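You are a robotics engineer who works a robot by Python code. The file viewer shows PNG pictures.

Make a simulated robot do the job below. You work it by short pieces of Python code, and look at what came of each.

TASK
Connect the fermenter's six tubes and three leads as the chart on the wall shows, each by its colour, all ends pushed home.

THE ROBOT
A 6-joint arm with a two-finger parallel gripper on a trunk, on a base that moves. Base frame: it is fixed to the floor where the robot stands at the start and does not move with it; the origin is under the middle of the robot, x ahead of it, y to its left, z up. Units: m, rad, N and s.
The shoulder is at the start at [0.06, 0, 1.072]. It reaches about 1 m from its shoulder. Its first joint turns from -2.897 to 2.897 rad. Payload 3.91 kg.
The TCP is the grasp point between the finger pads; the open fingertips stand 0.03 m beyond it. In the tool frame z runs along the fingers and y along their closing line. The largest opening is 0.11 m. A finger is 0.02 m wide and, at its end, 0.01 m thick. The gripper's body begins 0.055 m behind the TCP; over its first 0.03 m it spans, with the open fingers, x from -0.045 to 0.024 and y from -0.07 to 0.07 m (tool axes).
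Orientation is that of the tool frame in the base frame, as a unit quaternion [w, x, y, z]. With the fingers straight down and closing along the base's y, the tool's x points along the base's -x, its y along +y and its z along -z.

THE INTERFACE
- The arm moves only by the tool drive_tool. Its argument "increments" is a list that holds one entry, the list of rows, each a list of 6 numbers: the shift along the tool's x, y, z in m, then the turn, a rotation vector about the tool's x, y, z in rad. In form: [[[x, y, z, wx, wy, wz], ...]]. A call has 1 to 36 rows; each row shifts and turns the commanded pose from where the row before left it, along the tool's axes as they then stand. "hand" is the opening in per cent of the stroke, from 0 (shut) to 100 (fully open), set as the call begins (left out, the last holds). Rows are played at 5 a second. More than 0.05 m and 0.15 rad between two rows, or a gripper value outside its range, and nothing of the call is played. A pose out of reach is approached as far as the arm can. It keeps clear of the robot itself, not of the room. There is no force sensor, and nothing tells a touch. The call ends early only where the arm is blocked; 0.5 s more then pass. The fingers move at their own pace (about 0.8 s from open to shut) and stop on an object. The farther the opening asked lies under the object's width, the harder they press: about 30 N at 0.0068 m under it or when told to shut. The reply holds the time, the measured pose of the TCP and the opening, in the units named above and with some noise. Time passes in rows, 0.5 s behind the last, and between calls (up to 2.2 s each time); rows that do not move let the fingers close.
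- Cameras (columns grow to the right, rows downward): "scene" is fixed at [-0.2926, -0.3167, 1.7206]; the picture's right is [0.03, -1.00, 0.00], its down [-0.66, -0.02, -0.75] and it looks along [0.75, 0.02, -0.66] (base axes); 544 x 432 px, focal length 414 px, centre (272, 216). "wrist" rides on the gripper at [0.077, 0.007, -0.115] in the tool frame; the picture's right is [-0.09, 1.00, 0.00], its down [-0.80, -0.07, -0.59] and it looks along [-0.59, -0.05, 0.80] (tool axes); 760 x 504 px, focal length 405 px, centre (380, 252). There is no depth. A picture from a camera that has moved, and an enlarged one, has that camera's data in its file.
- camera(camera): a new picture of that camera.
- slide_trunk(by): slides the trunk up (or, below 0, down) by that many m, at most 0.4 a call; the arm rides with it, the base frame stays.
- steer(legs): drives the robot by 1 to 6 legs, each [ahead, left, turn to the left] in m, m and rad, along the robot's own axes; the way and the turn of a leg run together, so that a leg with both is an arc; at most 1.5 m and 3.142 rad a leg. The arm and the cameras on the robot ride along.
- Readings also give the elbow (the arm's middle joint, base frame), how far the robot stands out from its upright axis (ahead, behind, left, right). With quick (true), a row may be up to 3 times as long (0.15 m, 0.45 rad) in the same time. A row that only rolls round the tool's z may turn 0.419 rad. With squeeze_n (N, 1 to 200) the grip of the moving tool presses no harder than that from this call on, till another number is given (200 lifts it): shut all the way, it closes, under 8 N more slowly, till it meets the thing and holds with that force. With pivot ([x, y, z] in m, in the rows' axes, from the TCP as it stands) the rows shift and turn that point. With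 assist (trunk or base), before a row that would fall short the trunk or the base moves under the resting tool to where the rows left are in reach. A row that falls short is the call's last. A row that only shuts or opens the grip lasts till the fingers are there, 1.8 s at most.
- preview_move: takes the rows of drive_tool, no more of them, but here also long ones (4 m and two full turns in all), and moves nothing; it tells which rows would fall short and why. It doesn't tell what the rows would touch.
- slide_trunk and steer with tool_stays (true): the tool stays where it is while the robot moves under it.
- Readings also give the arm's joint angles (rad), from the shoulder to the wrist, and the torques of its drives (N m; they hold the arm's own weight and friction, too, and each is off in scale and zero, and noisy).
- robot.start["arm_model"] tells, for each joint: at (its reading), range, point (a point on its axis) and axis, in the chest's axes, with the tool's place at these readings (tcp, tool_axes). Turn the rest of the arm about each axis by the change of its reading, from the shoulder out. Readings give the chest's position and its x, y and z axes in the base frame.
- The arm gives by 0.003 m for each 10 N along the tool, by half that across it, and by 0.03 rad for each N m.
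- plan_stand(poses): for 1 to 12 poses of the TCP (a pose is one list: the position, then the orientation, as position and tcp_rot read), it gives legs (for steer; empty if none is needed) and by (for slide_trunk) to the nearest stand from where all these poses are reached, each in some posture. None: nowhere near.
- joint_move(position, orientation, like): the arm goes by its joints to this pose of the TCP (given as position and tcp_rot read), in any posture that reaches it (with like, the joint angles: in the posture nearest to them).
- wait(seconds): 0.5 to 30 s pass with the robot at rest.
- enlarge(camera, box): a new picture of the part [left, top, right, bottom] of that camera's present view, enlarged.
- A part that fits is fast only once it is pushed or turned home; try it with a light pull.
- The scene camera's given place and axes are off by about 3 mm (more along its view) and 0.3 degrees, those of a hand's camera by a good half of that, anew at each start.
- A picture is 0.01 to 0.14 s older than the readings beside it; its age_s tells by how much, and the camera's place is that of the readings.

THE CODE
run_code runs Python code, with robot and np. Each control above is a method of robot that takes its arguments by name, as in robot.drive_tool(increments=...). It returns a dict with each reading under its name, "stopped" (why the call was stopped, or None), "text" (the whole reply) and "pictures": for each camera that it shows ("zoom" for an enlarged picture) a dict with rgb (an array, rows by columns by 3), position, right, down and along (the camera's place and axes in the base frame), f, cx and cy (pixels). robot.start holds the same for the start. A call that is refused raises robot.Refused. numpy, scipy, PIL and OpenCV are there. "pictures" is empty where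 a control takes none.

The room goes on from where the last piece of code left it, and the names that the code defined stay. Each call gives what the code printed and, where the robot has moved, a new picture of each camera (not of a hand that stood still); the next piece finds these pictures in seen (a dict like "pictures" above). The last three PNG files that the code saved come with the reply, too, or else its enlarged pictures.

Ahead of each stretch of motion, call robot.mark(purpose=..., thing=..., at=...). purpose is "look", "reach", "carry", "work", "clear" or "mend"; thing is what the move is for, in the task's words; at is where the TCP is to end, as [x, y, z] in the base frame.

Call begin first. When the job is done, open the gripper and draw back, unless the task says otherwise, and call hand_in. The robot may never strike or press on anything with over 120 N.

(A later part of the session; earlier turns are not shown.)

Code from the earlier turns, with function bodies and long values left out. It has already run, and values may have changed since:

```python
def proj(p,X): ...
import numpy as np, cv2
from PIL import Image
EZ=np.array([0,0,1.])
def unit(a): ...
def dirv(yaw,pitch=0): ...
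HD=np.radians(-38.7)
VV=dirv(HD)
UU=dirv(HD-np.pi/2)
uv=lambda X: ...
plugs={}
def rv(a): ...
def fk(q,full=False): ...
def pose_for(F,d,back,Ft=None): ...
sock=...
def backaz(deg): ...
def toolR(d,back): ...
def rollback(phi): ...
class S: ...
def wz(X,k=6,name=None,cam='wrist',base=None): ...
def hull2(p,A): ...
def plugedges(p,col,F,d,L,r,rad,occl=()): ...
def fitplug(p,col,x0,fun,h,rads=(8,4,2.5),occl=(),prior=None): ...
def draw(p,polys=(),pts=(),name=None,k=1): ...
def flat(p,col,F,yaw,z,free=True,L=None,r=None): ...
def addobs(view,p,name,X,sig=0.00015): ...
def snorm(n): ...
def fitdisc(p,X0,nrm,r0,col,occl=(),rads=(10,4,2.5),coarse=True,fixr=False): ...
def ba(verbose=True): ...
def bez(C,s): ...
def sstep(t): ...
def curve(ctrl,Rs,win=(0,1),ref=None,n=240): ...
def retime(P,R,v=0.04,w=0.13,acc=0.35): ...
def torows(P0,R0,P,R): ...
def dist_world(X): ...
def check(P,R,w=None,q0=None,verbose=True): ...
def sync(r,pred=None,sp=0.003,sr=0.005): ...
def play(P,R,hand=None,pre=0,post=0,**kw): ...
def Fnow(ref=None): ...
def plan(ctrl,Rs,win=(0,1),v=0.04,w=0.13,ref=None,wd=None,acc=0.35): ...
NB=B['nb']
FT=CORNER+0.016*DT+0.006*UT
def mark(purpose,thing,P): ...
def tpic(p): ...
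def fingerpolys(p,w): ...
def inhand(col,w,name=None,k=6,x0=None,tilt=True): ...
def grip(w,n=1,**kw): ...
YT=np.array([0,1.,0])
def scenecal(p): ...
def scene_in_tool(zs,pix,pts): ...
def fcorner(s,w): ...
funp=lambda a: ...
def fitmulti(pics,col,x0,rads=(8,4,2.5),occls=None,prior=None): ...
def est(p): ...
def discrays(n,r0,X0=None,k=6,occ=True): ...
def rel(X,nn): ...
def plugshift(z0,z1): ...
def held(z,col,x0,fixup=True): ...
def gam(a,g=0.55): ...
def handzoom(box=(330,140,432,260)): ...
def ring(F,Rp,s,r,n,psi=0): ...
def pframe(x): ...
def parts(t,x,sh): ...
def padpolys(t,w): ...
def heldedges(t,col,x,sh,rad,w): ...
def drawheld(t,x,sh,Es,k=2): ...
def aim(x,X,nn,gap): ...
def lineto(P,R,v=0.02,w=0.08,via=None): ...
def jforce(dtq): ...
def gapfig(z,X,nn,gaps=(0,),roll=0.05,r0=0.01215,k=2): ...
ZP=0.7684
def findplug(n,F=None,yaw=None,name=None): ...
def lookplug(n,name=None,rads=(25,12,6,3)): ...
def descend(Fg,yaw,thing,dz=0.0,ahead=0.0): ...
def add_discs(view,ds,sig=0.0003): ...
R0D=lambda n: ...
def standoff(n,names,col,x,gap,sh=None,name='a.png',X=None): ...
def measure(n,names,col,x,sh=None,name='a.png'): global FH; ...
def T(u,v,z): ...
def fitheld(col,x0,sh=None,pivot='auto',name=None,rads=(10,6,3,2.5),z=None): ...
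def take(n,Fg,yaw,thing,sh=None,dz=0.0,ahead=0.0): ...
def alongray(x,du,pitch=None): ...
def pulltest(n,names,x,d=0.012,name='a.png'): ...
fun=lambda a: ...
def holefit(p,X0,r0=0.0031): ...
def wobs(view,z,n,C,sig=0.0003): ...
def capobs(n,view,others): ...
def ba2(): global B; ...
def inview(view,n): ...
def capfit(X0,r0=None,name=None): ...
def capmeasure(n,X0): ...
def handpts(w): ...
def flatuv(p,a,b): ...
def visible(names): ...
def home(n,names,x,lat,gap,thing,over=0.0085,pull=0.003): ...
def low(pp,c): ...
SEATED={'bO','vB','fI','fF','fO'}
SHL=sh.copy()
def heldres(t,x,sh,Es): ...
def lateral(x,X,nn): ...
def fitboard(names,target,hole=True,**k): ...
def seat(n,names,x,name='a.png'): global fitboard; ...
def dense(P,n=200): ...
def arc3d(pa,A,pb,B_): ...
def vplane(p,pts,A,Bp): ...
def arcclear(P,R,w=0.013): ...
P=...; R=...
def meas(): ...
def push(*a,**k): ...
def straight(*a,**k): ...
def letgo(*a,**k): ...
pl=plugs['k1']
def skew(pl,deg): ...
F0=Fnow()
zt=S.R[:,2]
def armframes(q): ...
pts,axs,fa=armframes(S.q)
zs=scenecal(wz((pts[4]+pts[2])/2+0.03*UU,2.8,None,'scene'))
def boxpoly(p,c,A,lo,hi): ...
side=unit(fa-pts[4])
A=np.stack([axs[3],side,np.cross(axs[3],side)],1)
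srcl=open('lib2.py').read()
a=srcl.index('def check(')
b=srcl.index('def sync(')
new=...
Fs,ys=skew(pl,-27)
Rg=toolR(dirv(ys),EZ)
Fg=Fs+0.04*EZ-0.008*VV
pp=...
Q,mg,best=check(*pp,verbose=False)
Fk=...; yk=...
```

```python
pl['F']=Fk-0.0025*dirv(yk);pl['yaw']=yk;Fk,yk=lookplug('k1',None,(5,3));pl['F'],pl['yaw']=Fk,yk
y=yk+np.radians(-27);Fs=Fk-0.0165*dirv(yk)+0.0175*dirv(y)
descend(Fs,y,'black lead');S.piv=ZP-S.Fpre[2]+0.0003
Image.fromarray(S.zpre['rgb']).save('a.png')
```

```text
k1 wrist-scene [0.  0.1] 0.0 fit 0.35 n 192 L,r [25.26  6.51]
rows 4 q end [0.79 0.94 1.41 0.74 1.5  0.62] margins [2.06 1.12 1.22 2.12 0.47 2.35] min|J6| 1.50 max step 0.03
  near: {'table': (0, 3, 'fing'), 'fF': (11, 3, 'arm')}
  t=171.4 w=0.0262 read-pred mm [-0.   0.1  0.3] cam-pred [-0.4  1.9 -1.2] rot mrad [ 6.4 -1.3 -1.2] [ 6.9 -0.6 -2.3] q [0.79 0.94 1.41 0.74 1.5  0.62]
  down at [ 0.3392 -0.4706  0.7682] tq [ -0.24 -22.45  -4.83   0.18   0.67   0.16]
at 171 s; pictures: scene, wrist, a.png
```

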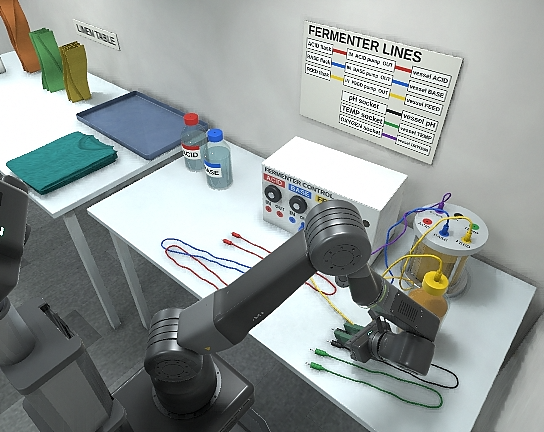

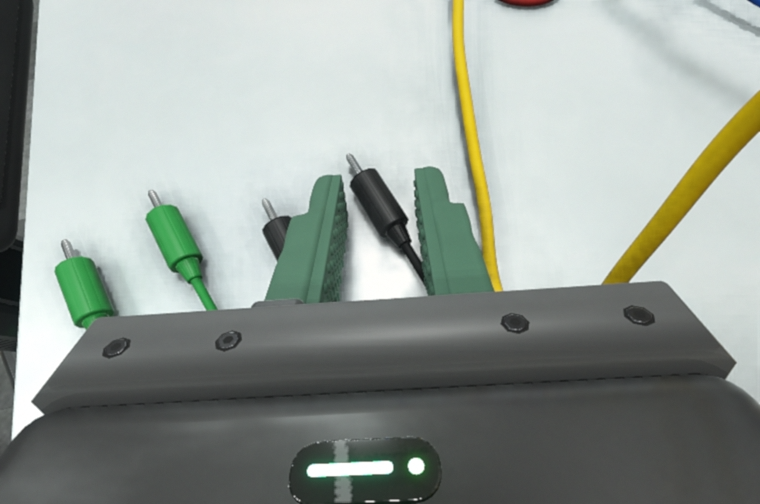

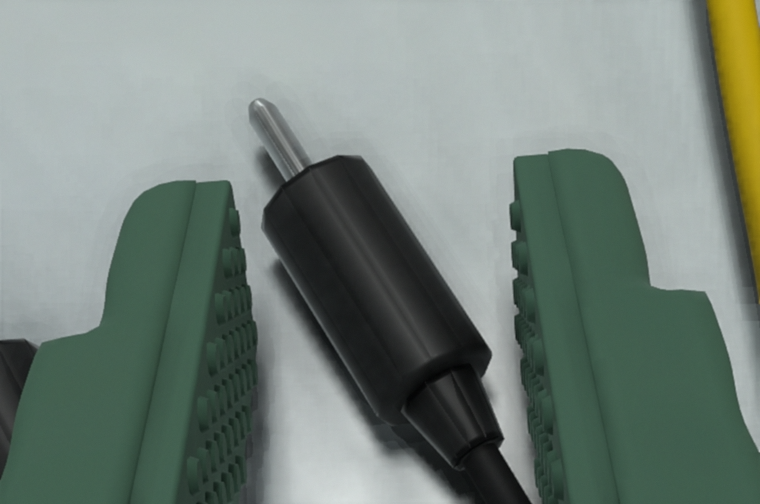

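```python
import inspect
r=grip(0)
print(S.P, S.q)
xg=fitheld('black',np.zeros(6),SHL)
print(xg)
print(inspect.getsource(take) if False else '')
```

```text
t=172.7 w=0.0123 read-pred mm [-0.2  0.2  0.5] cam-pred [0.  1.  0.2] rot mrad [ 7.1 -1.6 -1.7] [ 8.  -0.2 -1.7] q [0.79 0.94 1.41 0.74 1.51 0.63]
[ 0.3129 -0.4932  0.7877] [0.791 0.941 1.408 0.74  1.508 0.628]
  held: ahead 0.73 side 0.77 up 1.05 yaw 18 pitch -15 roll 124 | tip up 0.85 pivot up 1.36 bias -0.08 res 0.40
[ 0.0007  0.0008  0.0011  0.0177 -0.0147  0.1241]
at 173 s; pictures: scene, wrist, 666_zoom.png
```

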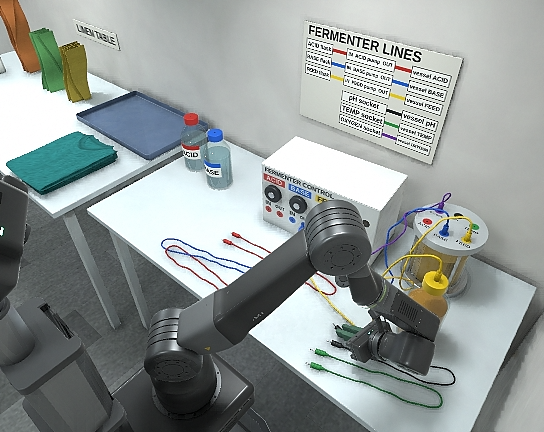

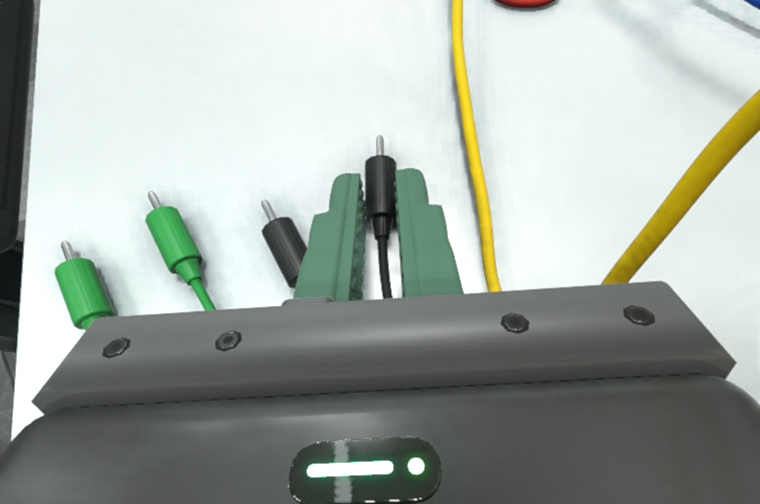

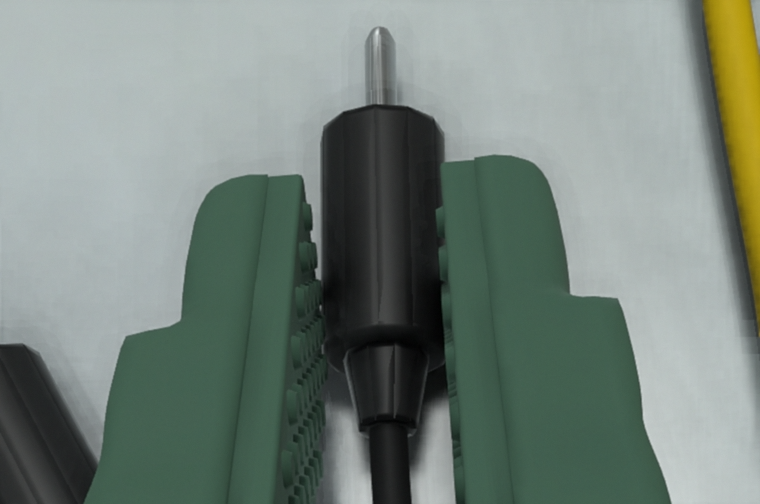

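```python
import inspect
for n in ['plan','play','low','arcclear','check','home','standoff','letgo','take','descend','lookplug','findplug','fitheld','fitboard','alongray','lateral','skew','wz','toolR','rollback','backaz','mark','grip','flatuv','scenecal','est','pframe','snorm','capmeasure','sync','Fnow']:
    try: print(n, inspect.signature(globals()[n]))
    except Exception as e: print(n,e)
print({k:(np.round(uv(v),3),round(v[2],3)) for k,v in sock.items()})
print({k:(np.round(uv(v['F']),3),v['yaw'],v['col']) if isinstance(v,dict) else v for k,v in plugs.items()})
print(uv(Fnow()),Fnow(), S.R, FT, NB)
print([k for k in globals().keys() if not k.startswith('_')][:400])
```

```text
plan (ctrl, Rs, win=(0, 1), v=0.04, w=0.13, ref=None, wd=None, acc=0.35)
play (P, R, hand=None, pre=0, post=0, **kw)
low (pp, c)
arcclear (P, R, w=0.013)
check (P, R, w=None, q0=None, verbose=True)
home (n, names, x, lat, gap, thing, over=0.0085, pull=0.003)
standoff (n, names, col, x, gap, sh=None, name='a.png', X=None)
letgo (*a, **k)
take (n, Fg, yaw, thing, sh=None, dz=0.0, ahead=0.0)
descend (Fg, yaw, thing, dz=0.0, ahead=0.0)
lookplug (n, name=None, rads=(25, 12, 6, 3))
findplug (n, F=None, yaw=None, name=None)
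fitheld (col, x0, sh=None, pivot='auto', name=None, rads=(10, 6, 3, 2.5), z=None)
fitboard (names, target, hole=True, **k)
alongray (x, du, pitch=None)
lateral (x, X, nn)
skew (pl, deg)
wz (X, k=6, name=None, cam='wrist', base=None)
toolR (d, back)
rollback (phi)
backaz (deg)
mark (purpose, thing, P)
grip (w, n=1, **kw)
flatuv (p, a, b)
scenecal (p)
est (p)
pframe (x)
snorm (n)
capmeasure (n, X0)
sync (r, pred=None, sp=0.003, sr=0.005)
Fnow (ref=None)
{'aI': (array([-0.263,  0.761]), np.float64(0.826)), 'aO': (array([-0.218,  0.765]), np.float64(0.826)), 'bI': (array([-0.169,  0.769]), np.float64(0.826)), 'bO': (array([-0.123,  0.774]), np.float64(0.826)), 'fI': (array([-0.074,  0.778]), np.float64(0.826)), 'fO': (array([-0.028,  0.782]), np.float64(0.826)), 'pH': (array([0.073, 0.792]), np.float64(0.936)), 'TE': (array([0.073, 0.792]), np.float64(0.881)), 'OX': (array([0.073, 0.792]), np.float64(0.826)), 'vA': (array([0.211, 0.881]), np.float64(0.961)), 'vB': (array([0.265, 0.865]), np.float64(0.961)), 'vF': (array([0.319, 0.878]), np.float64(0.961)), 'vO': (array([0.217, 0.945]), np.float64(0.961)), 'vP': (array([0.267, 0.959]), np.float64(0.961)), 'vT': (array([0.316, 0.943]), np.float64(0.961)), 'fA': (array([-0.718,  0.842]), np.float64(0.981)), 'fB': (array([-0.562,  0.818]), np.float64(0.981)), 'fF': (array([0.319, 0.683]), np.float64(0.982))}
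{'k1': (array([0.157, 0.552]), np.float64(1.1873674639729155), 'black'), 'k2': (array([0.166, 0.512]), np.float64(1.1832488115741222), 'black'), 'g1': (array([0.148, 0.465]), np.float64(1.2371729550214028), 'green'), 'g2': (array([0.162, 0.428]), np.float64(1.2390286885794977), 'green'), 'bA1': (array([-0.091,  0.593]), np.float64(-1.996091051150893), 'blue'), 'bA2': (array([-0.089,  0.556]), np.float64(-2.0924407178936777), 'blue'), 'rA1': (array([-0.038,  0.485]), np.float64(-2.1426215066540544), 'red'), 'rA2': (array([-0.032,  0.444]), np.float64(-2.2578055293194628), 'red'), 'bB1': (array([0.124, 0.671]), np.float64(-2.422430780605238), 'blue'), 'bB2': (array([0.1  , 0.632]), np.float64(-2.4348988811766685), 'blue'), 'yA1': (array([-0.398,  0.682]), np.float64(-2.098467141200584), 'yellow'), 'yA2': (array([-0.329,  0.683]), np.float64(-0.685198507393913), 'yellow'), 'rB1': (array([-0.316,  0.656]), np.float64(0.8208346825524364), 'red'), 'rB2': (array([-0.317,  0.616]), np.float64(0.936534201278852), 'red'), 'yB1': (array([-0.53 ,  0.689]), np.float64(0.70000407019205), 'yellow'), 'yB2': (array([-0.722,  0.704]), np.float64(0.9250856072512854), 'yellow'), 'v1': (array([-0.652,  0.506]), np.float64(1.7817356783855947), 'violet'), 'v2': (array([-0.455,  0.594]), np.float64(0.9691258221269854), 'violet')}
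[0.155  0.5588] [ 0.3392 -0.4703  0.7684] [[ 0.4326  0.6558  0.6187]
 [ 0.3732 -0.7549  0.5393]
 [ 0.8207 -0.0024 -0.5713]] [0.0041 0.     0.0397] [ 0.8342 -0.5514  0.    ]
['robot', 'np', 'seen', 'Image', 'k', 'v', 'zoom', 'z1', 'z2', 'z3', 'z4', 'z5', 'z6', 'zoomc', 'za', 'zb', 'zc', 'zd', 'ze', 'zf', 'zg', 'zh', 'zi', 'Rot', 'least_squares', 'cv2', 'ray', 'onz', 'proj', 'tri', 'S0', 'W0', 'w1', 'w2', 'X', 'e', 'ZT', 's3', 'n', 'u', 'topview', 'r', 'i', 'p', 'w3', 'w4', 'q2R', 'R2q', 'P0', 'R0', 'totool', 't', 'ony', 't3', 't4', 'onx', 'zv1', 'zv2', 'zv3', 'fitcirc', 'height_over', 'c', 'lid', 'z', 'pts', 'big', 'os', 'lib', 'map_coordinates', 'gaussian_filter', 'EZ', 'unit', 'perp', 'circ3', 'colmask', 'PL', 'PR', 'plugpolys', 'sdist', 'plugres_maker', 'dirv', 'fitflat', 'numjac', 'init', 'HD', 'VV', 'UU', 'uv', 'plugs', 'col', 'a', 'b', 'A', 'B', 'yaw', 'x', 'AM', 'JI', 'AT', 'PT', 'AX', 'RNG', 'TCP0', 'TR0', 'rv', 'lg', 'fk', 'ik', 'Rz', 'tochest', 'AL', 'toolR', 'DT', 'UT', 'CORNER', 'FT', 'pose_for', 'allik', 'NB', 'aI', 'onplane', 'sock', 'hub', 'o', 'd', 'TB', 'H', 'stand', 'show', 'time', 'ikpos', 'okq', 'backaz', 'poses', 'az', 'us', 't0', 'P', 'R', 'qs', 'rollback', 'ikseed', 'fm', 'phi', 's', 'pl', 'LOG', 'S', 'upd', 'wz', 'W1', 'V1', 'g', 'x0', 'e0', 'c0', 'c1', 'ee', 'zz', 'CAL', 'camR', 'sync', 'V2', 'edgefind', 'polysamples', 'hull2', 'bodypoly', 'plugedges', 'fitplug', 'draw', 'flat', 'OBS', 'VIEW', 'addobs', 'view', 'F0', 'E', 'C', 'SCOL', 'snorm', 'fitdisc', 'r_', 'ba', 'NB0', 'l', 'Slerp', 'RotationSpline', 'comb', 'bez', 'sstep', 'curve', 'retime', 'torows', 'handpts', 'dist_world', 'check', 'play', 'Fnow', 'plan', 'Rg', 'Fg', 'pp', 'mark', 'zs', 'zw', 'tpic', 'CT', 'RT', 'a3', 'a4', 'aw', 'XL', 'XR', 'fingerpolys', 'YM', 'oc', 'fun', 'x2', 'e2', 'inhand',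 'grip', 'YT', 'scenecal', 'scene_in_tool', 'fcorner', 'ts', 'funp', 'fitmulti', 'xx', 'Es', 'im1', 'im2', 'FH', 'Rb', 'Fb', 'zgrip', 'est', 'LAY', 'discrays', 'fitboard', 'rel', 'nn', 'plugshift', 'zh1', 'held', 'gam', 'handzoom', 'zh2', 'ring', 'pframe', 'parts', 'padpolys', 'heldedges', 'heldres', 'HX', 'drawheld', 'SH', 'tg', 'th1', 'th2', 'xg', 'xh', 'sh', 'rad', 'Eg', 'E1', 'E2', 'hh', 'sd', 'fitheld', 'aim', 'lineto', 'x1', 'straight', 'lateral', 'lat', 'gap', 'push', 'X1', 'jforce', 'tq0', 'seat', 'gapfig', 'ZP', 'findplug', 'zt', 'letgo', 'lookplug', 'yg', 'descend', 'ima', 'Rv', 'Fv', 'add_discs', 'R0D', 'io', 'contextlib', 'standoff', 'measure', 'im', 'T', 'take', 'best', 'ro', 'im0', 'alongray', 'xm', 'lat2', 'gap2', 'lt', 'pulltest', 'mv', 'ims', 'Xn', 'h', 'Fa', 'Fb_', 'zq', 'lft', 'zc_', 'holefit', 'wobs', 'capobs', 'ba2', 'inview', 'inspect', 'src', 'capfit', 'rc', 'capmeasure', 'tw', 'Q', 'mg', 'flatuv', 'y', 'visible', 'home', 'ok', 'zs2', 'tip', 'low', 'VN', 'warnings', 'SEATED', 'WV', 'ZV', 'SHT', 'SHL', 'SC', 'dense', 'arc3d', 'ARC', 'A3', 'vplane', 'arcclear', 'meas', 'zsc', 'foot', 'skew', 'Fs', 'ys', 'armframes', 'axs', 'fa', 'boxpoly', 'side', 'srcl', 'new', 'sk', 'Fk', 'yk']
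at 173 s; pictures: none, as the robot has not moved
```

```python
Rb=toolR(NB,rollback(0))
Fb=sock['pH']-NB*0.055
F0=Fnow()
pp=plan([F0,F0+np.array([0,0,0.05])-0.01*UU,T(0.10,0.56,0.90),Fb-NB*0.09,Fb],[S.R,Rb],(0.08,0.85),v=0.04)
low(pp,3); print(arcclear(*pp,0.013))
```

```text
rows 15 q end [0.32 0.36 1.74 1.24 0.36 1.67] margins [2.03 1.15 0.73 1.48 0.5  1.33] min|J6| 0.36 max step 0.18
  near: {'table': (13, 0, 'fing'), 'fF': (15, 0, 'arm')}
[(((0.15), (0.56)), (0.78)), (((0.13), (0.57)), (0.83)), (((0.12), (0.59)), (0.87)), (((0.1), (0.62)), (0.9)), (((0.08), (0.7)), (0.93))]
{'b': (92, 14, 'fing'), 'y': (137, 14, 'fing'), 'yA': (-5, 1, 'body')}
at 173 s; pictures: scene, wrist
```

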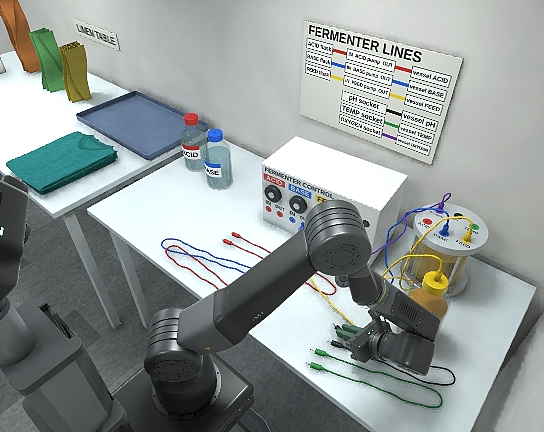

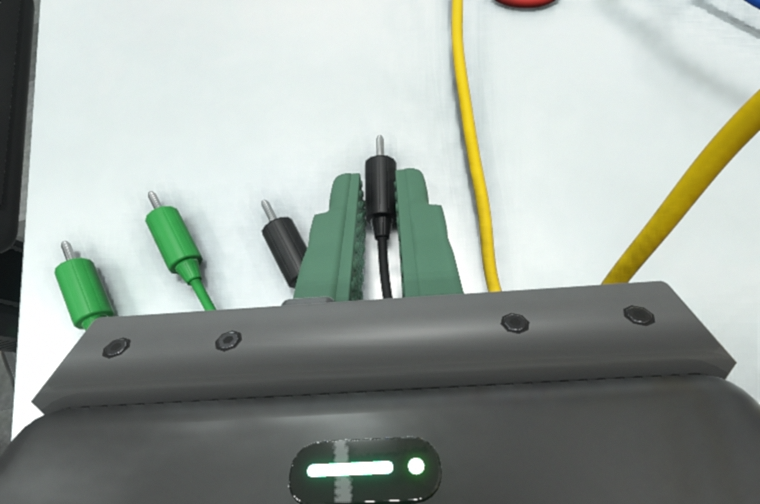

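```python
pp=plan([F0,F0+np.array([0,0,0.05])-0.02*UU-0.02*VV,T(0.09,0.54,0.90),Fb-NB*0.09,Fb],[S.R,Rb],(0.05,0.85),v=0.04)
print(arcclear(*pp,0.013))
mark('carry','black lead plug to the pH socket',pp[0][-1])
r=play(*pp)
xh=fitheld('black',xg,SHL)
```

```text
rows 15 q end [0.32 0.36 1.74 1.24 0.36 1.67] margins [2.01 1.16 0.71 1.47 0.51 1.33] min|J6| 0.36 max step 0.17
  near: {'table': (12, 0, 'fing'), 'fF': (20, 0, 'arm')}
{'b': (92, 14, 'fing'), 'y': (137, 14, 'fing'), 'yA': (-4, 0, 'body')}
  t=176.9 w=0.0122 read-pred mm [ 0.6 -1.2  0.7] cam-pred [-0.7 -0.2  0.1] rot mrad [ 2.9  1.9 -0.3] [ 1.9  3.  -0.9] q [0.33 0.37 1.73 1.23 0.36 1.69]
  held: ahead 3.16 side 0.73 up 1.37 yaw 18 pitch -6 roll 309 | tip up 1.28 pivot up 1.50 bias 0.83 res 0.75
at 177 s; pictures: scene, wrist, 673_zoom.png
```

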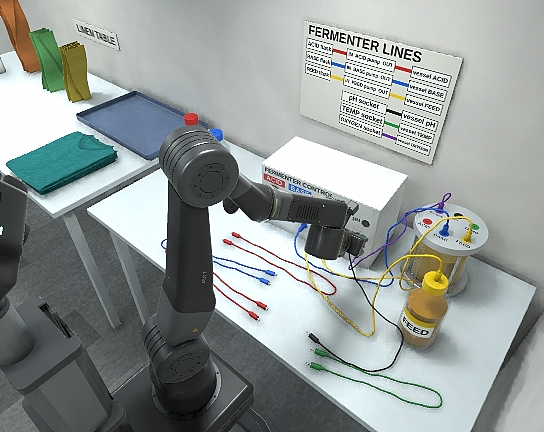

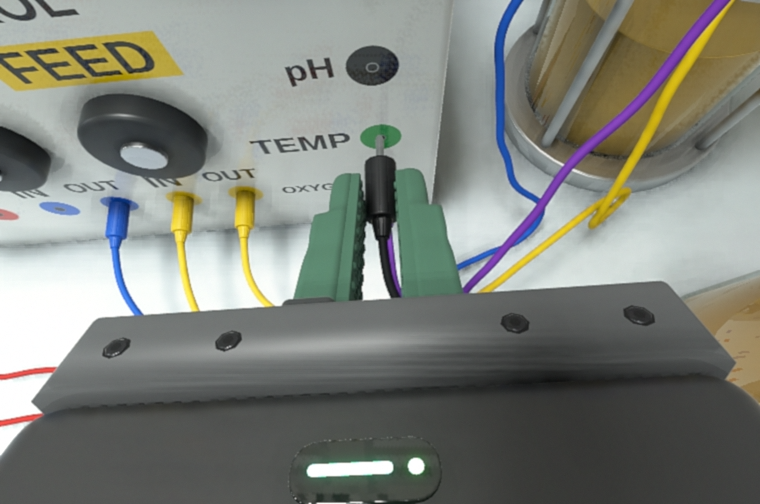

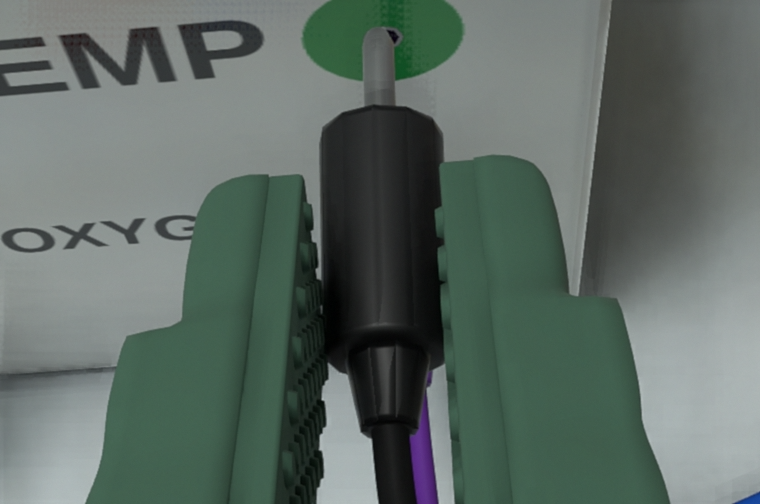

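```python
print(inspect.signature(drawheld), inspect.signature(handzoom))
x1=fitheld('black',xg,SHL,name='a.png',rads=(3,2.5))
x2=fitheld('black',xh,SHL,name='b.png',rads=(3,2.5))
print(SHL)
X,_=fitboard([],'pH')
print(X, X-sock['pH'])
```

```text
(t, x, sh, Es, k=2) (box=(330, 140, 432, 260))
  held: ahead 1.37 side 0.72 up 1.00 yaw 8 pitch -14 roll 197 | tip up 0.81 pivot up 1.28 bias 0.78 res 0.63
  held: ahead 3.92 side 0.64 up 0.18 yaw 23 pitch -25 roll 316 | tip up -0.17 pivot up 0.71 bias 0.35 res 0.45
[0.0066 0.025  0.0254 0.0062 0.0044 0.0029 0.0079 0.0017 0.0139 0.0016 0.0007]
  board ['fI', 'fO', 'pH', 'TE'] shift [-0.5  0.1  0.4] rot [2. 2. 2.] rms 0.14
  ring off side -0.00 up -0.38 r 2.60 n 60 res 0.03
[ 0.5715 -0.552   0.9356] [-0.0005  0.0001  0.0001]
at 177 s; pictures: a.png, b.png
```

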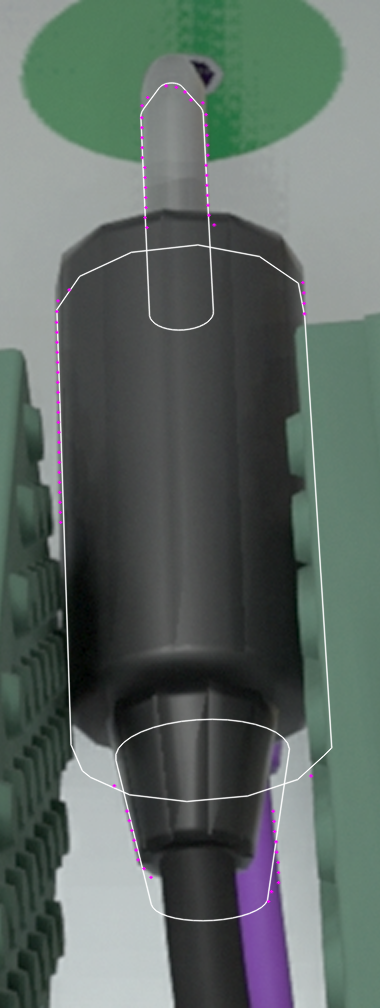

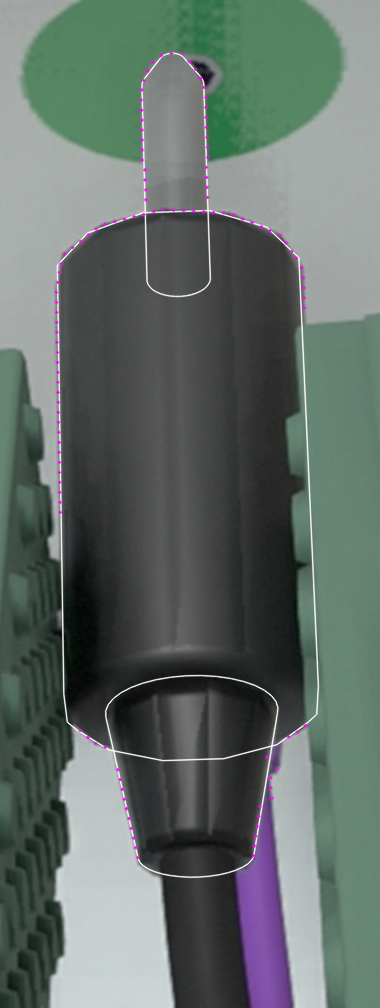

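```python
x2=fitheld('black',x2,SHL,name='b.png',rads=(3,2.5))
print(x2, alongray(x2,-0.0003), S.piv)
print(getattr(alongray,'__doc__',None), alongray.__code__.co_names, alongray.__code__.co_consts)
```

```text
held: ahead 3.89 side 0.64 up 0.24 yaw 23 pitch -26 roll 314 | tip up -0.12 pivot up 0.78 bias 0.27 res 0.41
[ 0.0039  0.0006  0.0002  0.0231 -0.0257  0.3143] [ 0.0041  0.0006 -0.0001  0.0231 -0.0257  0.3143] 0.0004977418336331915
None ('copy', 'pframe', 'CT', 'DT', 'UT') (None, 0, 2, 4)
at 177 s; pictures: b.png
```

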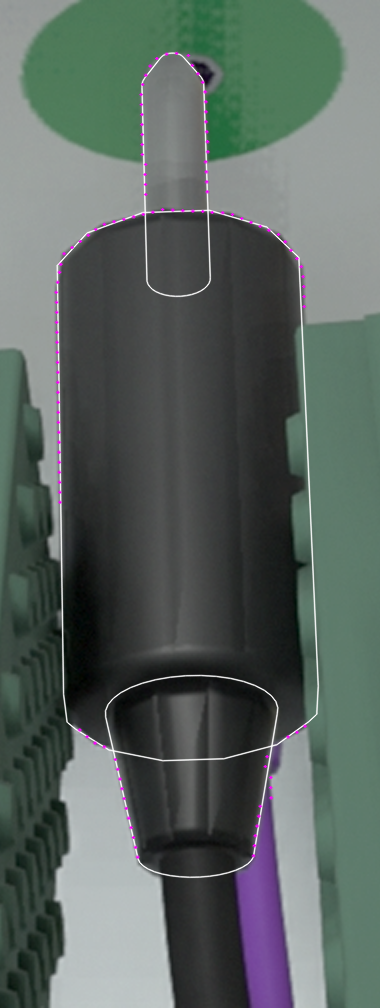

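```python
xh=alongray(x2,-0.0003); FH=pframe(xh)[0]
mark('carry','black lead plug to the pH socket',X-NB*0.06)
xm,X,lat,gap=standoff('pH',[],'black',xh,0.0185,SHL,X=X)
print(xm,lat,gap)
```

```text
rows 4 q end [0.31 0.43 1.67 1.29 0.37 1.63] margins [2.53 1.63 0.93 1.56 1.63 1.34] min|J6| 0.36 max step 0.06
  near: {'unit': (27, 3, 'fing')}
  t=178.5 w=0.0122 read-pred mm [1.6 0.6 0.4] cam-pred [1.3 1.4 1.1] rot mrad [ 0.7 -3.2  0.8] [ 1.9 -1.6 -0.6] q [0.32 0.43 1.66 1.28 0.37 1.63]
  held: ahead 3.90 side 0.63 up 0.14 yaw 23 pitch -37 roll 326 | tip up -0.37 pivot up 0.92 bias 0.21 res 0.39
  board ['fI', 'fO', 'pH'] shift [-1.1 -0.3  0.8] rot [ 0.  2. -1.] rms 0.17
  ring off side 0.00 up -0.46 r 2.58 n 49 res 0.04
  tip off: side 1.54 up -0.18  gap 18.06  tilt 11 mrad tq [  0.   -15.08  -8.37   0.32   0.02   0.06]
[ 0.0039  0.0006  0.0001  0.0231 -0.0369  0.3259] [-0.0009 -0.0013 -0.0002] 0.01805647905621699
at 178 s; pictures: scene, wrist, a.png
```

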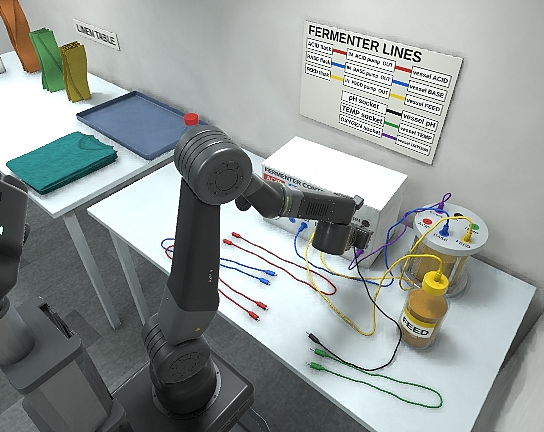

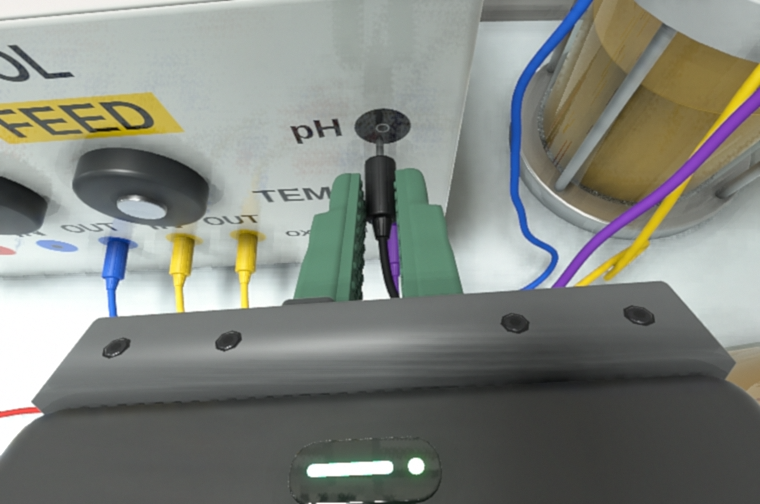

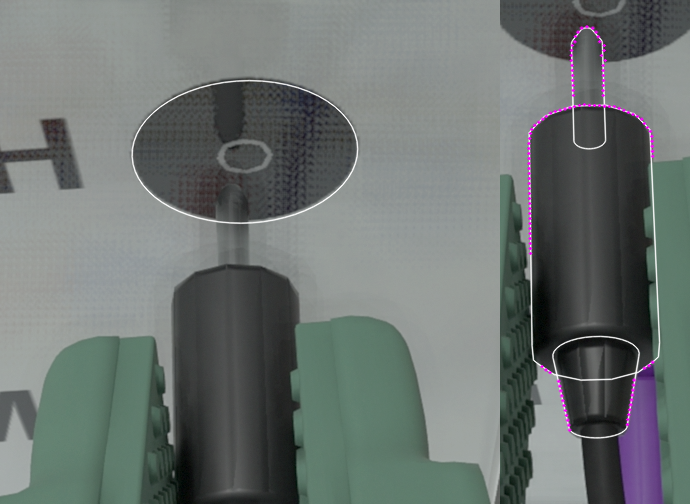

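```python
xh=alongray(xm,-0.0003); lat,gap=lateral(xh,X,snorm('pH')); print(lat,gap)
ok=home('pH',[],xh,lat,gap,'black lead plug in the pH socket',over=0.008)
print(ok)
```

```text
[-0.0009 -0.0013  0.0001] 0.017869616726271235
  t=180.3 w=0.0122 read-pred mm [-7.9  4.4  0.1] cam-pred [-7.7  4.7  0.2] rot mrad [6.  5.4 2.5] [3.1 4.4 0.9] q [0.29 0.46 1.61 1.22 0.36 1.72]
  board ['pH'] shift [-1.5  0.2  0.7] rot [0. 0. 0.] rms 0.17
  unslipped gap 0.52 side -0.61 up 0.29 | force along 19.7 [ 16.4 -10.9  -0.7]
  t=181.2 w=0.0119 read-pred mm [ 9.4 -6.1 -0.5] cam-pred [ 9.4 -5.6 -0.3] rot mrad [-11.5 -12.6  -3.9] [ -9.3 -11.7  -2.4] q [0.3  0.45 1.63 1.28 0.36 1.64]
  board ['fO', 'pH'] shift [-1.5  0.3  0.5] rot [-0. -0.  1.] rms 0.14
  unslipped gap 0.58 side -0.53 up -0.14 | force along -6.6 [-4.9  4.6 -0.4]
  hand moved back 0.5 mm
True
at 181 s; pictures: scene, wrist, a.png
```

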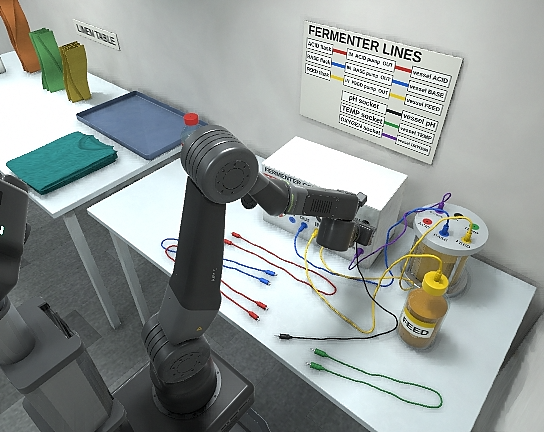

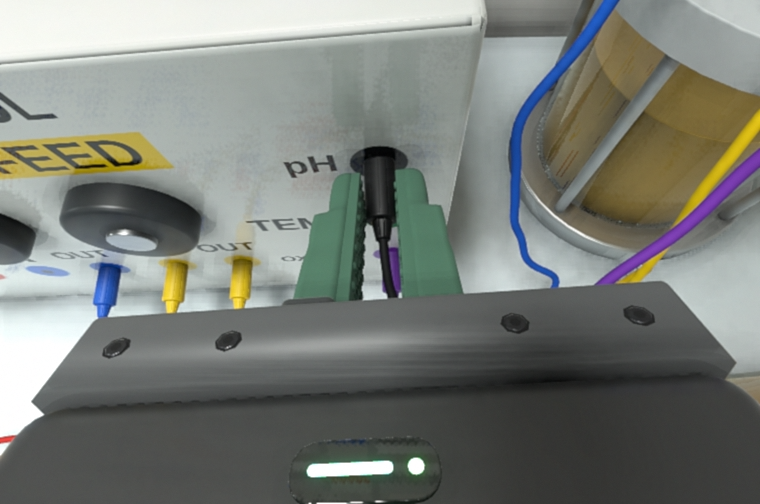

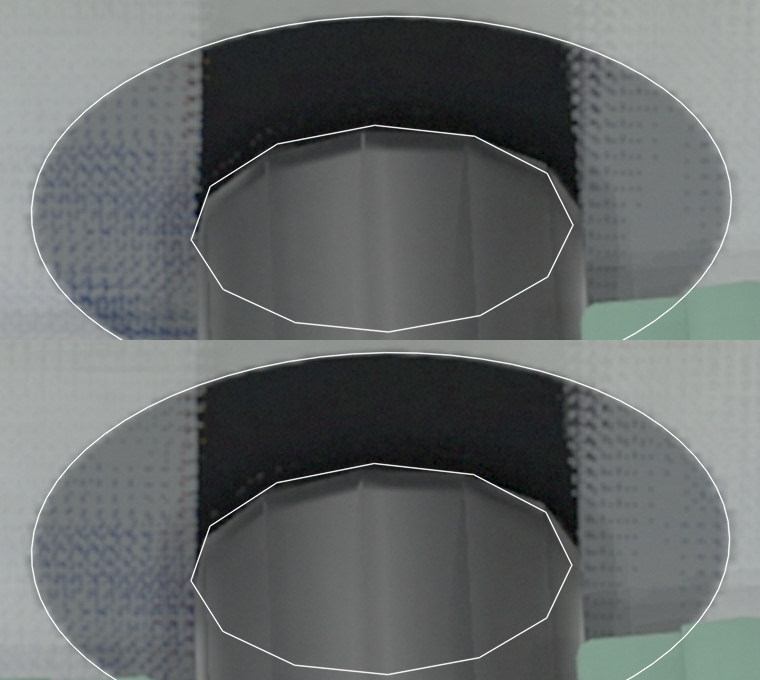

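```python
SEATED.add('pH')
z=robot.enlarge(camera='scene',box=[260,290,400,401])['pictures']['zoom']
Image.fromarray(z['rgb']).save('a.png'); print(z['rgb'].shape)
zs=z
```

```text
(432, 544, 3)
at 181 s; pictures: a.png
```

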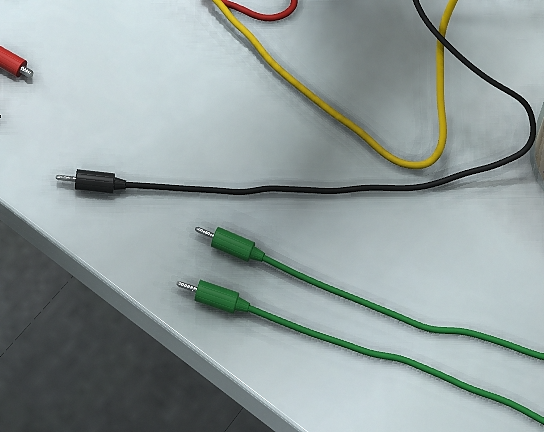

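```python
F,y=flatuv(scenecal(zs),(76,179),(114,183))
print(F,uv(F),np.degrees(y-HD))
plugs['k2']['F']=F; plugs['k2']['yaw']=y
Fs,ys=findplug('k2',F,y,name='a.png')
print(Fs,uv(Fs),np.degrees(ys-HD))
Rg=toolR(dirv(ys),EZ)
P,R=pose_for(Fs,Rg) if False else (Fs-Rg@FT,Rg)
check([P],[R],0.026,np.array([0.6,0.8,1.6,0.9,1.4,0.7]))
```

```text
uv [0.0511 0.4395] yaw 84.8 (table 123.5)
[ 0.3111 -0.3147  0.7684] [0.0511 0.4395] 123.46704088403543
k2 moved [-0.2 -0. ] -0.4 uv [0.0513 0.4394] yaw 84.4 fit 0.44 0.08
Traceback (most recent call last):
  File "code117", line 4, in <module>
    Fs,ys=findplug('k2',F,y,name='a.png')
    ^^^^^
ValueError: too many values to unpack (expected 2)
at 181 s; pictures: a.png
```

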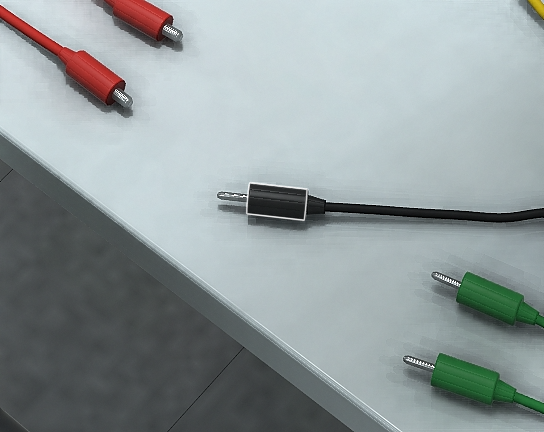

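```python
pl=plugs['k2']; print(pl)
for dg in (0,-10,-15,-20,-25,-30):
    Fs,ys=skew(pl,dg) if dg else (pl['F'],pl['yaw'])
    Rg=toolR(dirv(ys),EZ); P=Fs-Rg@FT
    print(dg); check([P],[Rg],0.026,np.array([0.8,0.9,1.5,0.75,1.5,0.6])); print(arcclear([P],[Rg],0.026))
```

```text
{'F': array([ 0.3108, -0.3148,  0.7684]), 'yaw': np.float64(1.47266015750769), 'col': 'black', 'pic': {'position': array([-0.2926, -0.3167,  1.7206]), 'right': array([ 0.0306, -0.9995,  0.    ]), 'down': array([-0.6583, -0.0201, -0.7525]), 'along': array([ 0.7522,  0.023 , -0.6586]), 'f': 2471.9, 'cx': -137.5, 'cy': -585.1, 'age_s': 0.037, 'rgb': array([[[207, 221, 225],
        [208, 222, 225],
        [207, 221, 224],
        ...,
        [198, 208, 211],
        [196, 208, 209],
        [193, 205, 205]],

       [[206, 220, 224],
        [207, 222, 225],
        [206, 221, 224],
        ...,
        [196, 207, 209],
        [195, 207, 209],
        [195, 207, 208]],

       [[206, 220, 224],
        [206, 221, 224],
        [206, 221, 224],
        ...,
        [197, 207, 210],
        [195, 206, 209],
        [196, 208, 209]],

       ...,

       [[ 63,  63,  64],
        [ 62,  64,  65],
        [ 63,  65,  66],
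        ...,
        [188, 202, 203],
        [188, 202, 203],
        [189, 202, 203]],

       [[ 63,  64,  65],
        [ 62,  64,  65],
        [ 63,  65,  65],
        ...,
        [187, 201, 202],
        [184, 198, 199],
        [187, 200, 201]],

       [[ 62,  64,  64],
        [ 62,  65,  65],
        [ 62,  66,  65],
        ...,
        [188, 202, 203],
        [186, 200, 201],
        [187, 200, 202]]], shape=(432, 544, 3), dtype=uint8), '_f': [array([[206.9723, 207.2365, 207.1574, ..., 196.9101, 195.6198, 194.1983],
       [206.4555, 206.6618, 206.6611, ..., 196.4185, 195.5347, 194.9485],
       [206.2845, 206.353 , 206.5635, ..., 196.2549, 195.9262, 195.8651],
       ...,
       [ 62.5136,  62.2278,  62.1326, ..., 188.0333, 187.6525, 187.9729],
       [ 62.5438,  62.3432,  62.4128, ..., 187.1289, 186.514 , 186.9867],
       [ 62.2045,  62.1459,  62.2954, ..., 187.2365, 186.4738, 186.6859]], shape=(432, 544)), array([[221.0471, 221.4414, 221.4518, ..., 207.6285, 207.1711, 206.1523],
       [220.6758, 221.2192, 221.3379, ..., 207.3912, 207.0337, 206.8305],
       [220.7277, 221.0757, 221.2354, ..., 207.2374, 207.0285, 207.4051],
       ...,
       [ 63.5477,  64.0895,  64.4825, ..., 202.095 , 201.5339, 201.4555],
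       [ 63.9137,  64.3758,  64.9482, ..., 200.942 , 200.2583, 200.2766],
       [ 64.2048,  64.7897,  65.4406, ..., 200.9757, 200.2021, 199.9588]], shape=(432, 544)), array([[224.7738, 224.6912, 224.4582, ..., 209.8181, 208.559 , 206.7377],
       [224.3862, 224.4639, 224.3588, ..., 209.6018, 208.8356, 207.9486],
       [224.2507, 224.2515, 224.2977, ..., 209.6082, 209.3   , 209.0312],
       ...,
       [ 64.4976,  64.9769,  65.1468, ..., 203.2661, 202.5501, 202.4561],
       [ 64.646 ,  64.9379,  65.1419, ..., 202.1873, 201.3425, 201.4586],
       [ 64.4558,  64.8335,  65.1579, ..., 202.2417, 201.4063, 201.4878]], shape=(432, 544))]}}
0
rows 1 q end [0.5  0.87 1.69 0.4  1.49 0.26] margins [2.36 1.19 0.96 2.46 0.52 2.74] min|J6| 1.49 max step 0.35
  near: {'table': (0, 0, 'fing')}
{'b': (250, 0, 'body'), 'y': (245, 0, 'body'), 'yA': (80, 0, 'body')}
-10
rows 1 q end [0.57 0.85 1.72 0.48 1.45 0.31] margins [2.29 1.21 0.94 2.38 0.55 2.69] min|J6| 1.45 max step 0.29
  near: {'table': (0, 0, 'fing')}
{'b': (268, 0, 'body'), 'y': (256, 0, 'body'), 'yA': (72, 0, 'body')}
-15
rows 1 q end [0.61 0.85 1.73 0.52 1.43 0.33] margins [2.26 1.21 0.92 2.34 0.58 2.67] min|J6| 1.43 max step 0.27
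  near: {'table': (0, 0, 'fing')}
{'b': (279, 0, 'body'), 'y': (264, 0, 'body'), 'yA': (71, 0, 'body')}
-20
rows 1 q end [0.64 0.84 1.75 0.57 1.41 0.35] margins [2.22 1.22 0.9  2.3  0.6  2.65] min|J6| 1.41 max step 0.25
  near: {'table': (0, 0, 'fing')}
{'b': (289, 0, 'body'), 'y': (273, 0, 'body'), 'yA': (73, 0, 'body')}
-25
rows 1 q end [0.67 0.83 1.77 0.61 1.38 0.37] margins [2.19 1.23 0.88 2.25 0.62 2.63] min|J6| 1.38 max step 0.27
  near: {'table': (0, 0, 'fing')}
{'b': (300, 0, 'body'), 'y': (282, 0, 'body'), 'yA': (79, 0, 'body')}
-30
rows 1 q end [0.71 0.82 1.79 0.65 1.36 0.38] margins [2.15 1.24 0.86 2.21 0.65 2.62] min|J6| 1.36 max step 0.29
  near: {'table': (0, 0, 'fing')}
{'b': (308, 0, 'body'), 'y': (291, 0, 'body'), 'yA': (87, 0, 'body')}
at 181 s; pictures: none, as the robot has not moved
```

```python
letgo('black lead plug in the pH socket',0.045)
F0=Fnow(); print(uv(F0),F0)
pl=plugs['k2']; Rg=toolR(dirv(pl['yaw']),EZ); Fh=pl['F']+np.array([0,0,0.035])
pp=plan([F0,F0-S.R[:,2]*0.06,T(0.04,0.55,1.00),Fh+np.array([0,0,0.08]),Fh],[S.R,Rg],(0.1,0.9),v=0.045)
low(pp,3); print(arcclear(*pp,0.026))
```

```text
t=182.9 w=0.0280 read-pred mm [-1.7  1.4 -0.2] cam-pred [-1.8  1.1 -0.2] rot mrad [ 2.1 10.7 -0.6] [0.9 8.9 0. ] q [0.33 0.34 1.7  1.18 0.39 1.73]
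[0.0788 0.7458] [ 0.5328 -0.5278  0.9601]
rows 20 q end [0.5  0.79 1.69 0.4  1.56 0.3 ] margins [2.19 1.27 0.89 1.69 0.26 1.26] min|J6| 0.41 max step 0.17
  near: {'table': (35, 19, 'fing')}
[(((0.08), (0.73)), (0.97)), (((0.07), (0.67)), (0.97)), (((0.06), (0.62)), (0.97)), (((0.06), (0.57)), (0.95)), (((0.05), (0.53)), (0.93)), (((0.05), (0.48)), (0.89)), (((0.05), (0.44)), (0.82))]
{'b': (101, 0, 'fing'), 'y': (141, 0, 'fing'), 'yA': (16, 11, 'body')}
at 183 s; pictures: scene, wrist
```

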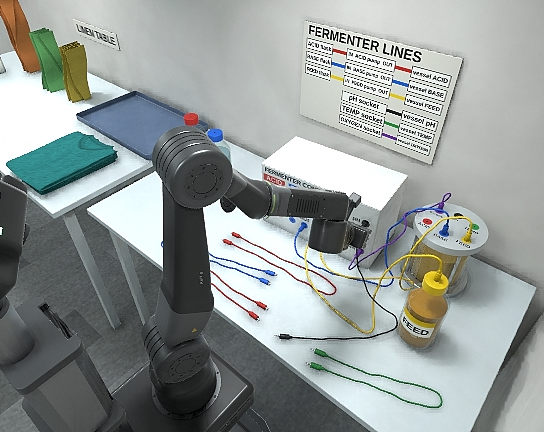

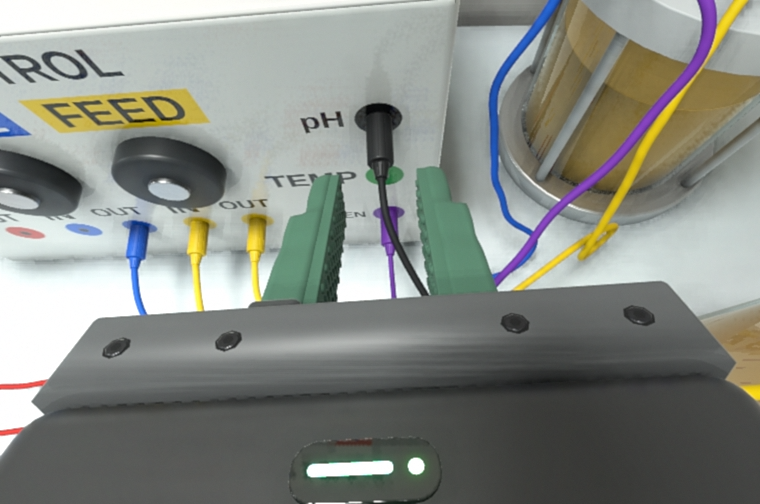

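```python
pp=plan([F0,F0-S.R[:,2]*0.06,T(0.02,0.53,1.00),Fh+np.array([0,0,0.08]),Fh],[S.R,Rg],(0.1,0.9),v=0.045)
print(arcclear(*pp,0.026))
mark('reach','free plug of the black lead',pl['F']-Rg@FT)
r=play(*pp,hand=26/110*100)
Fg,yg=lookplug('k2','a.png')
```

```text
rows 20 q end [0.5  0.79 1.69 0.4  1.56 0.3 ] margins [2.19 1.27 0.88 1.69 0.27 1.25] min|J6| 0.41 max step 0.17
  near: {'table': (35, 19, 'fing')}
{'b': (101, 0, 'fing'), 'y': (141, 0, 'fing'), 'yA': (25, 11, 'body')}
Traceback (most recent call last):
  File "code120", line 4, in <module>
    r=play(*pp,hand=26/110*100)
Refused: 21487.603305785124 is not a number from 0 to 100
at 183 s; pictures: scene, wrist
```

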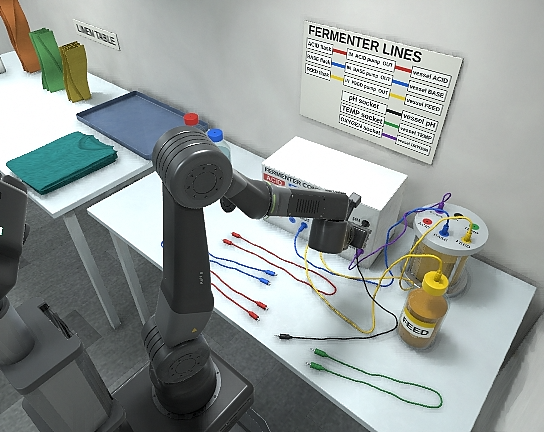

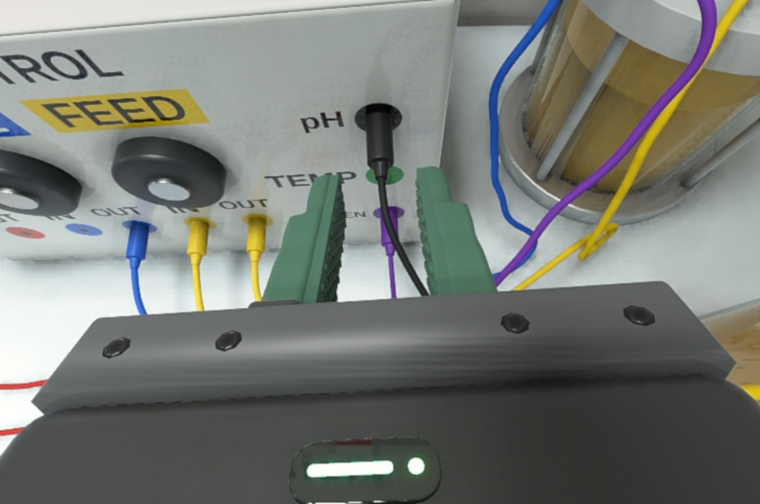

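```python
d=S.__dict__ if hasattr(S,'__dict__') else {}
for k,v in d.items():
    if k.startswith('__'): continue
    s=str(v); print(k, s[:200].replace('\n',' '))
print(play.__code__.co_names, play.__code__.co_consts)
print(Fnow(),F0)
```

```text
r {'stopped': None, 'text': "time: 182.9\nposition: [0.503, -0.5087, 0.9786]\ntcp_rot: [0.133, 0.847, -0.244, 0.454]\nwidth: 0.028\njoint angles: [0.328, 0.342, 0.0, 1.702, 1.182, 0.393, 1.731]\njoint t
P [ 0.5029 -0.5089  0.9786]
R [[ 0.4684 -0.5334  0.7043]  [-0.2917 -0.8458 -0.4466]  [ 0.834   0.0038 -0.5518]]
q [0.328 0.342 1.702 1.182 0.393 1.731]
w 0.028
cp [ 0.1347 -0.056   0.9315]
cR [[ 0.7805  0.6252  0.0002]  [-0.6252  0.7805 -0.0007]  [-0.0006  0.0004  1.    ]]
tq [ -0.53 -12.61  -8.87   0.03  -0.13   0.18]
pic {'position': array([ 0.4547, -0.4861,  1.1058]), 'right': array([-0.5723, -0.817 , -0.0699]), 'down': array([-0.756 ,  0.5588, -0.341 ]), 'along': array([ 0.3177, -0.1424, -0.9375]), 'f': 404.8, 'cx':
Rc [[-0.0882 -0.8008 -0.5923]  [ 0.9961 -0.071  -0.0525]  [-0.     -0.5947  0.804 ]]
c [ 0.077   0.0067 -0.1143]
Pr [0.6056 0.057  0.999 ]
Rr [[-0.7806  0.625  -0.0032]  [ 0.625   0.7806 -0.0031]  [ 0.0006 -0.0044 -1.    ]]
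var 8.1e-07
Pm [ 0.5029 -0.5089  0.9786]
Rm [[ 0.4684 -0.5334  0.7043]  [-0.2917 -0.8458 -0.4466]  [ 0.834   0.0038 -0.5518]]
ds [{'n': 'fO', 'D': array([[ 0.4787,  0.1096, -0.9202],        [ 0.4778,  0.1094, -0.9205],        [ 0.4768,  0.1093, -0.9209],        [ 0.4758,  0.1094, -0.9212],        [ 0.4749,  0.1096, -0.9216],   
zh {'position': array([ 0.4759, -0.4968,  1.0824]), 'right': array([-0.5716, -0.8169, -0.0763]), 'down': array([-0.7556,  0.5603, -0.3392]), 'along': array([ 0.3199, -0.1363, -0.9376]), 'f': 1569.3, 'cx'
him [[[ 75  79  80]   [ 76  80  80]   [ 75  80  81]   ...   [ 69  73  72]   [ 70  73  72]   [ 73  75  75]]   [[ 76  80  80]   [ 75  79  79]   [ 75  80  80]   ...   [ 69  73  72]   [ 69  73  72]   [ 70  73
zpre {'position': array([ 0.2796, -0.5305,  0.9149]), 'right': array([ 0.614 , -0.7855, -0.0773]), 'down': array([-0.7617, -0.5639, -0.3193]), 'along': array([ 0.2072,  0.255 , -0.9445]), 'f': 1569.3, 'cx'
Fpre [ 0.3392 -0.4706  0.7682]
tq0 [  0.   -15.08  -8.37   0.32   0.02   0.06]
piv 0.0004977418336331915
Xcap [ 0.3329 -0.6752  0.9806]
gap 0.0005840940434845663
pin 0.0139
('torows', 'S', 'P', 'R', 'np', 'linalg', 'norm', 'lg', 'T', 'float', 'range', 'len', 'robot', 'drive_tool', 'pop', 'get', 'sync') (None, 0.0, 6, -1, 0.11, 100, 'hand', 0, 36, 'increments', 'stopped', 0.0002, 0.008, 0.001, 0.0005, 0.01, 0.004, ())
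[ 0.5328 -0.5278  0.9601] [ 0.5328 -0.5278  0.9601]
at 183 s; pictures: none, as the robot has not moved
```

```python
mark('reach','free plug of the black lead',pl['F']-Rg@FT)
r=play(*pp)
Fg,yg=lookplug('k2','a.png')
print(Fg,yg,uv(Fg))
```

```text
t=187.4 w=0.0280 read-pred mm [ 0.4 -2.2 -1.4] cam-pred [ 1.4 -1.   0.7] rot mrad [ 0.5 -9.2  2.5] [-0.3 -8.5  2.6] q [0.5  0.79 1.69 0.4  1.57 0.29]
k2 wrist-scene [ 0.9 -3.1] -0.2 fit 0.46 n 224 L,r [25.27  6.48]
[ 0.3118 -0.3179  0.7684] 1.469854170989801 [0.0531 0.4421]
at 187 s; pictures: scene, wrist, a.png
```

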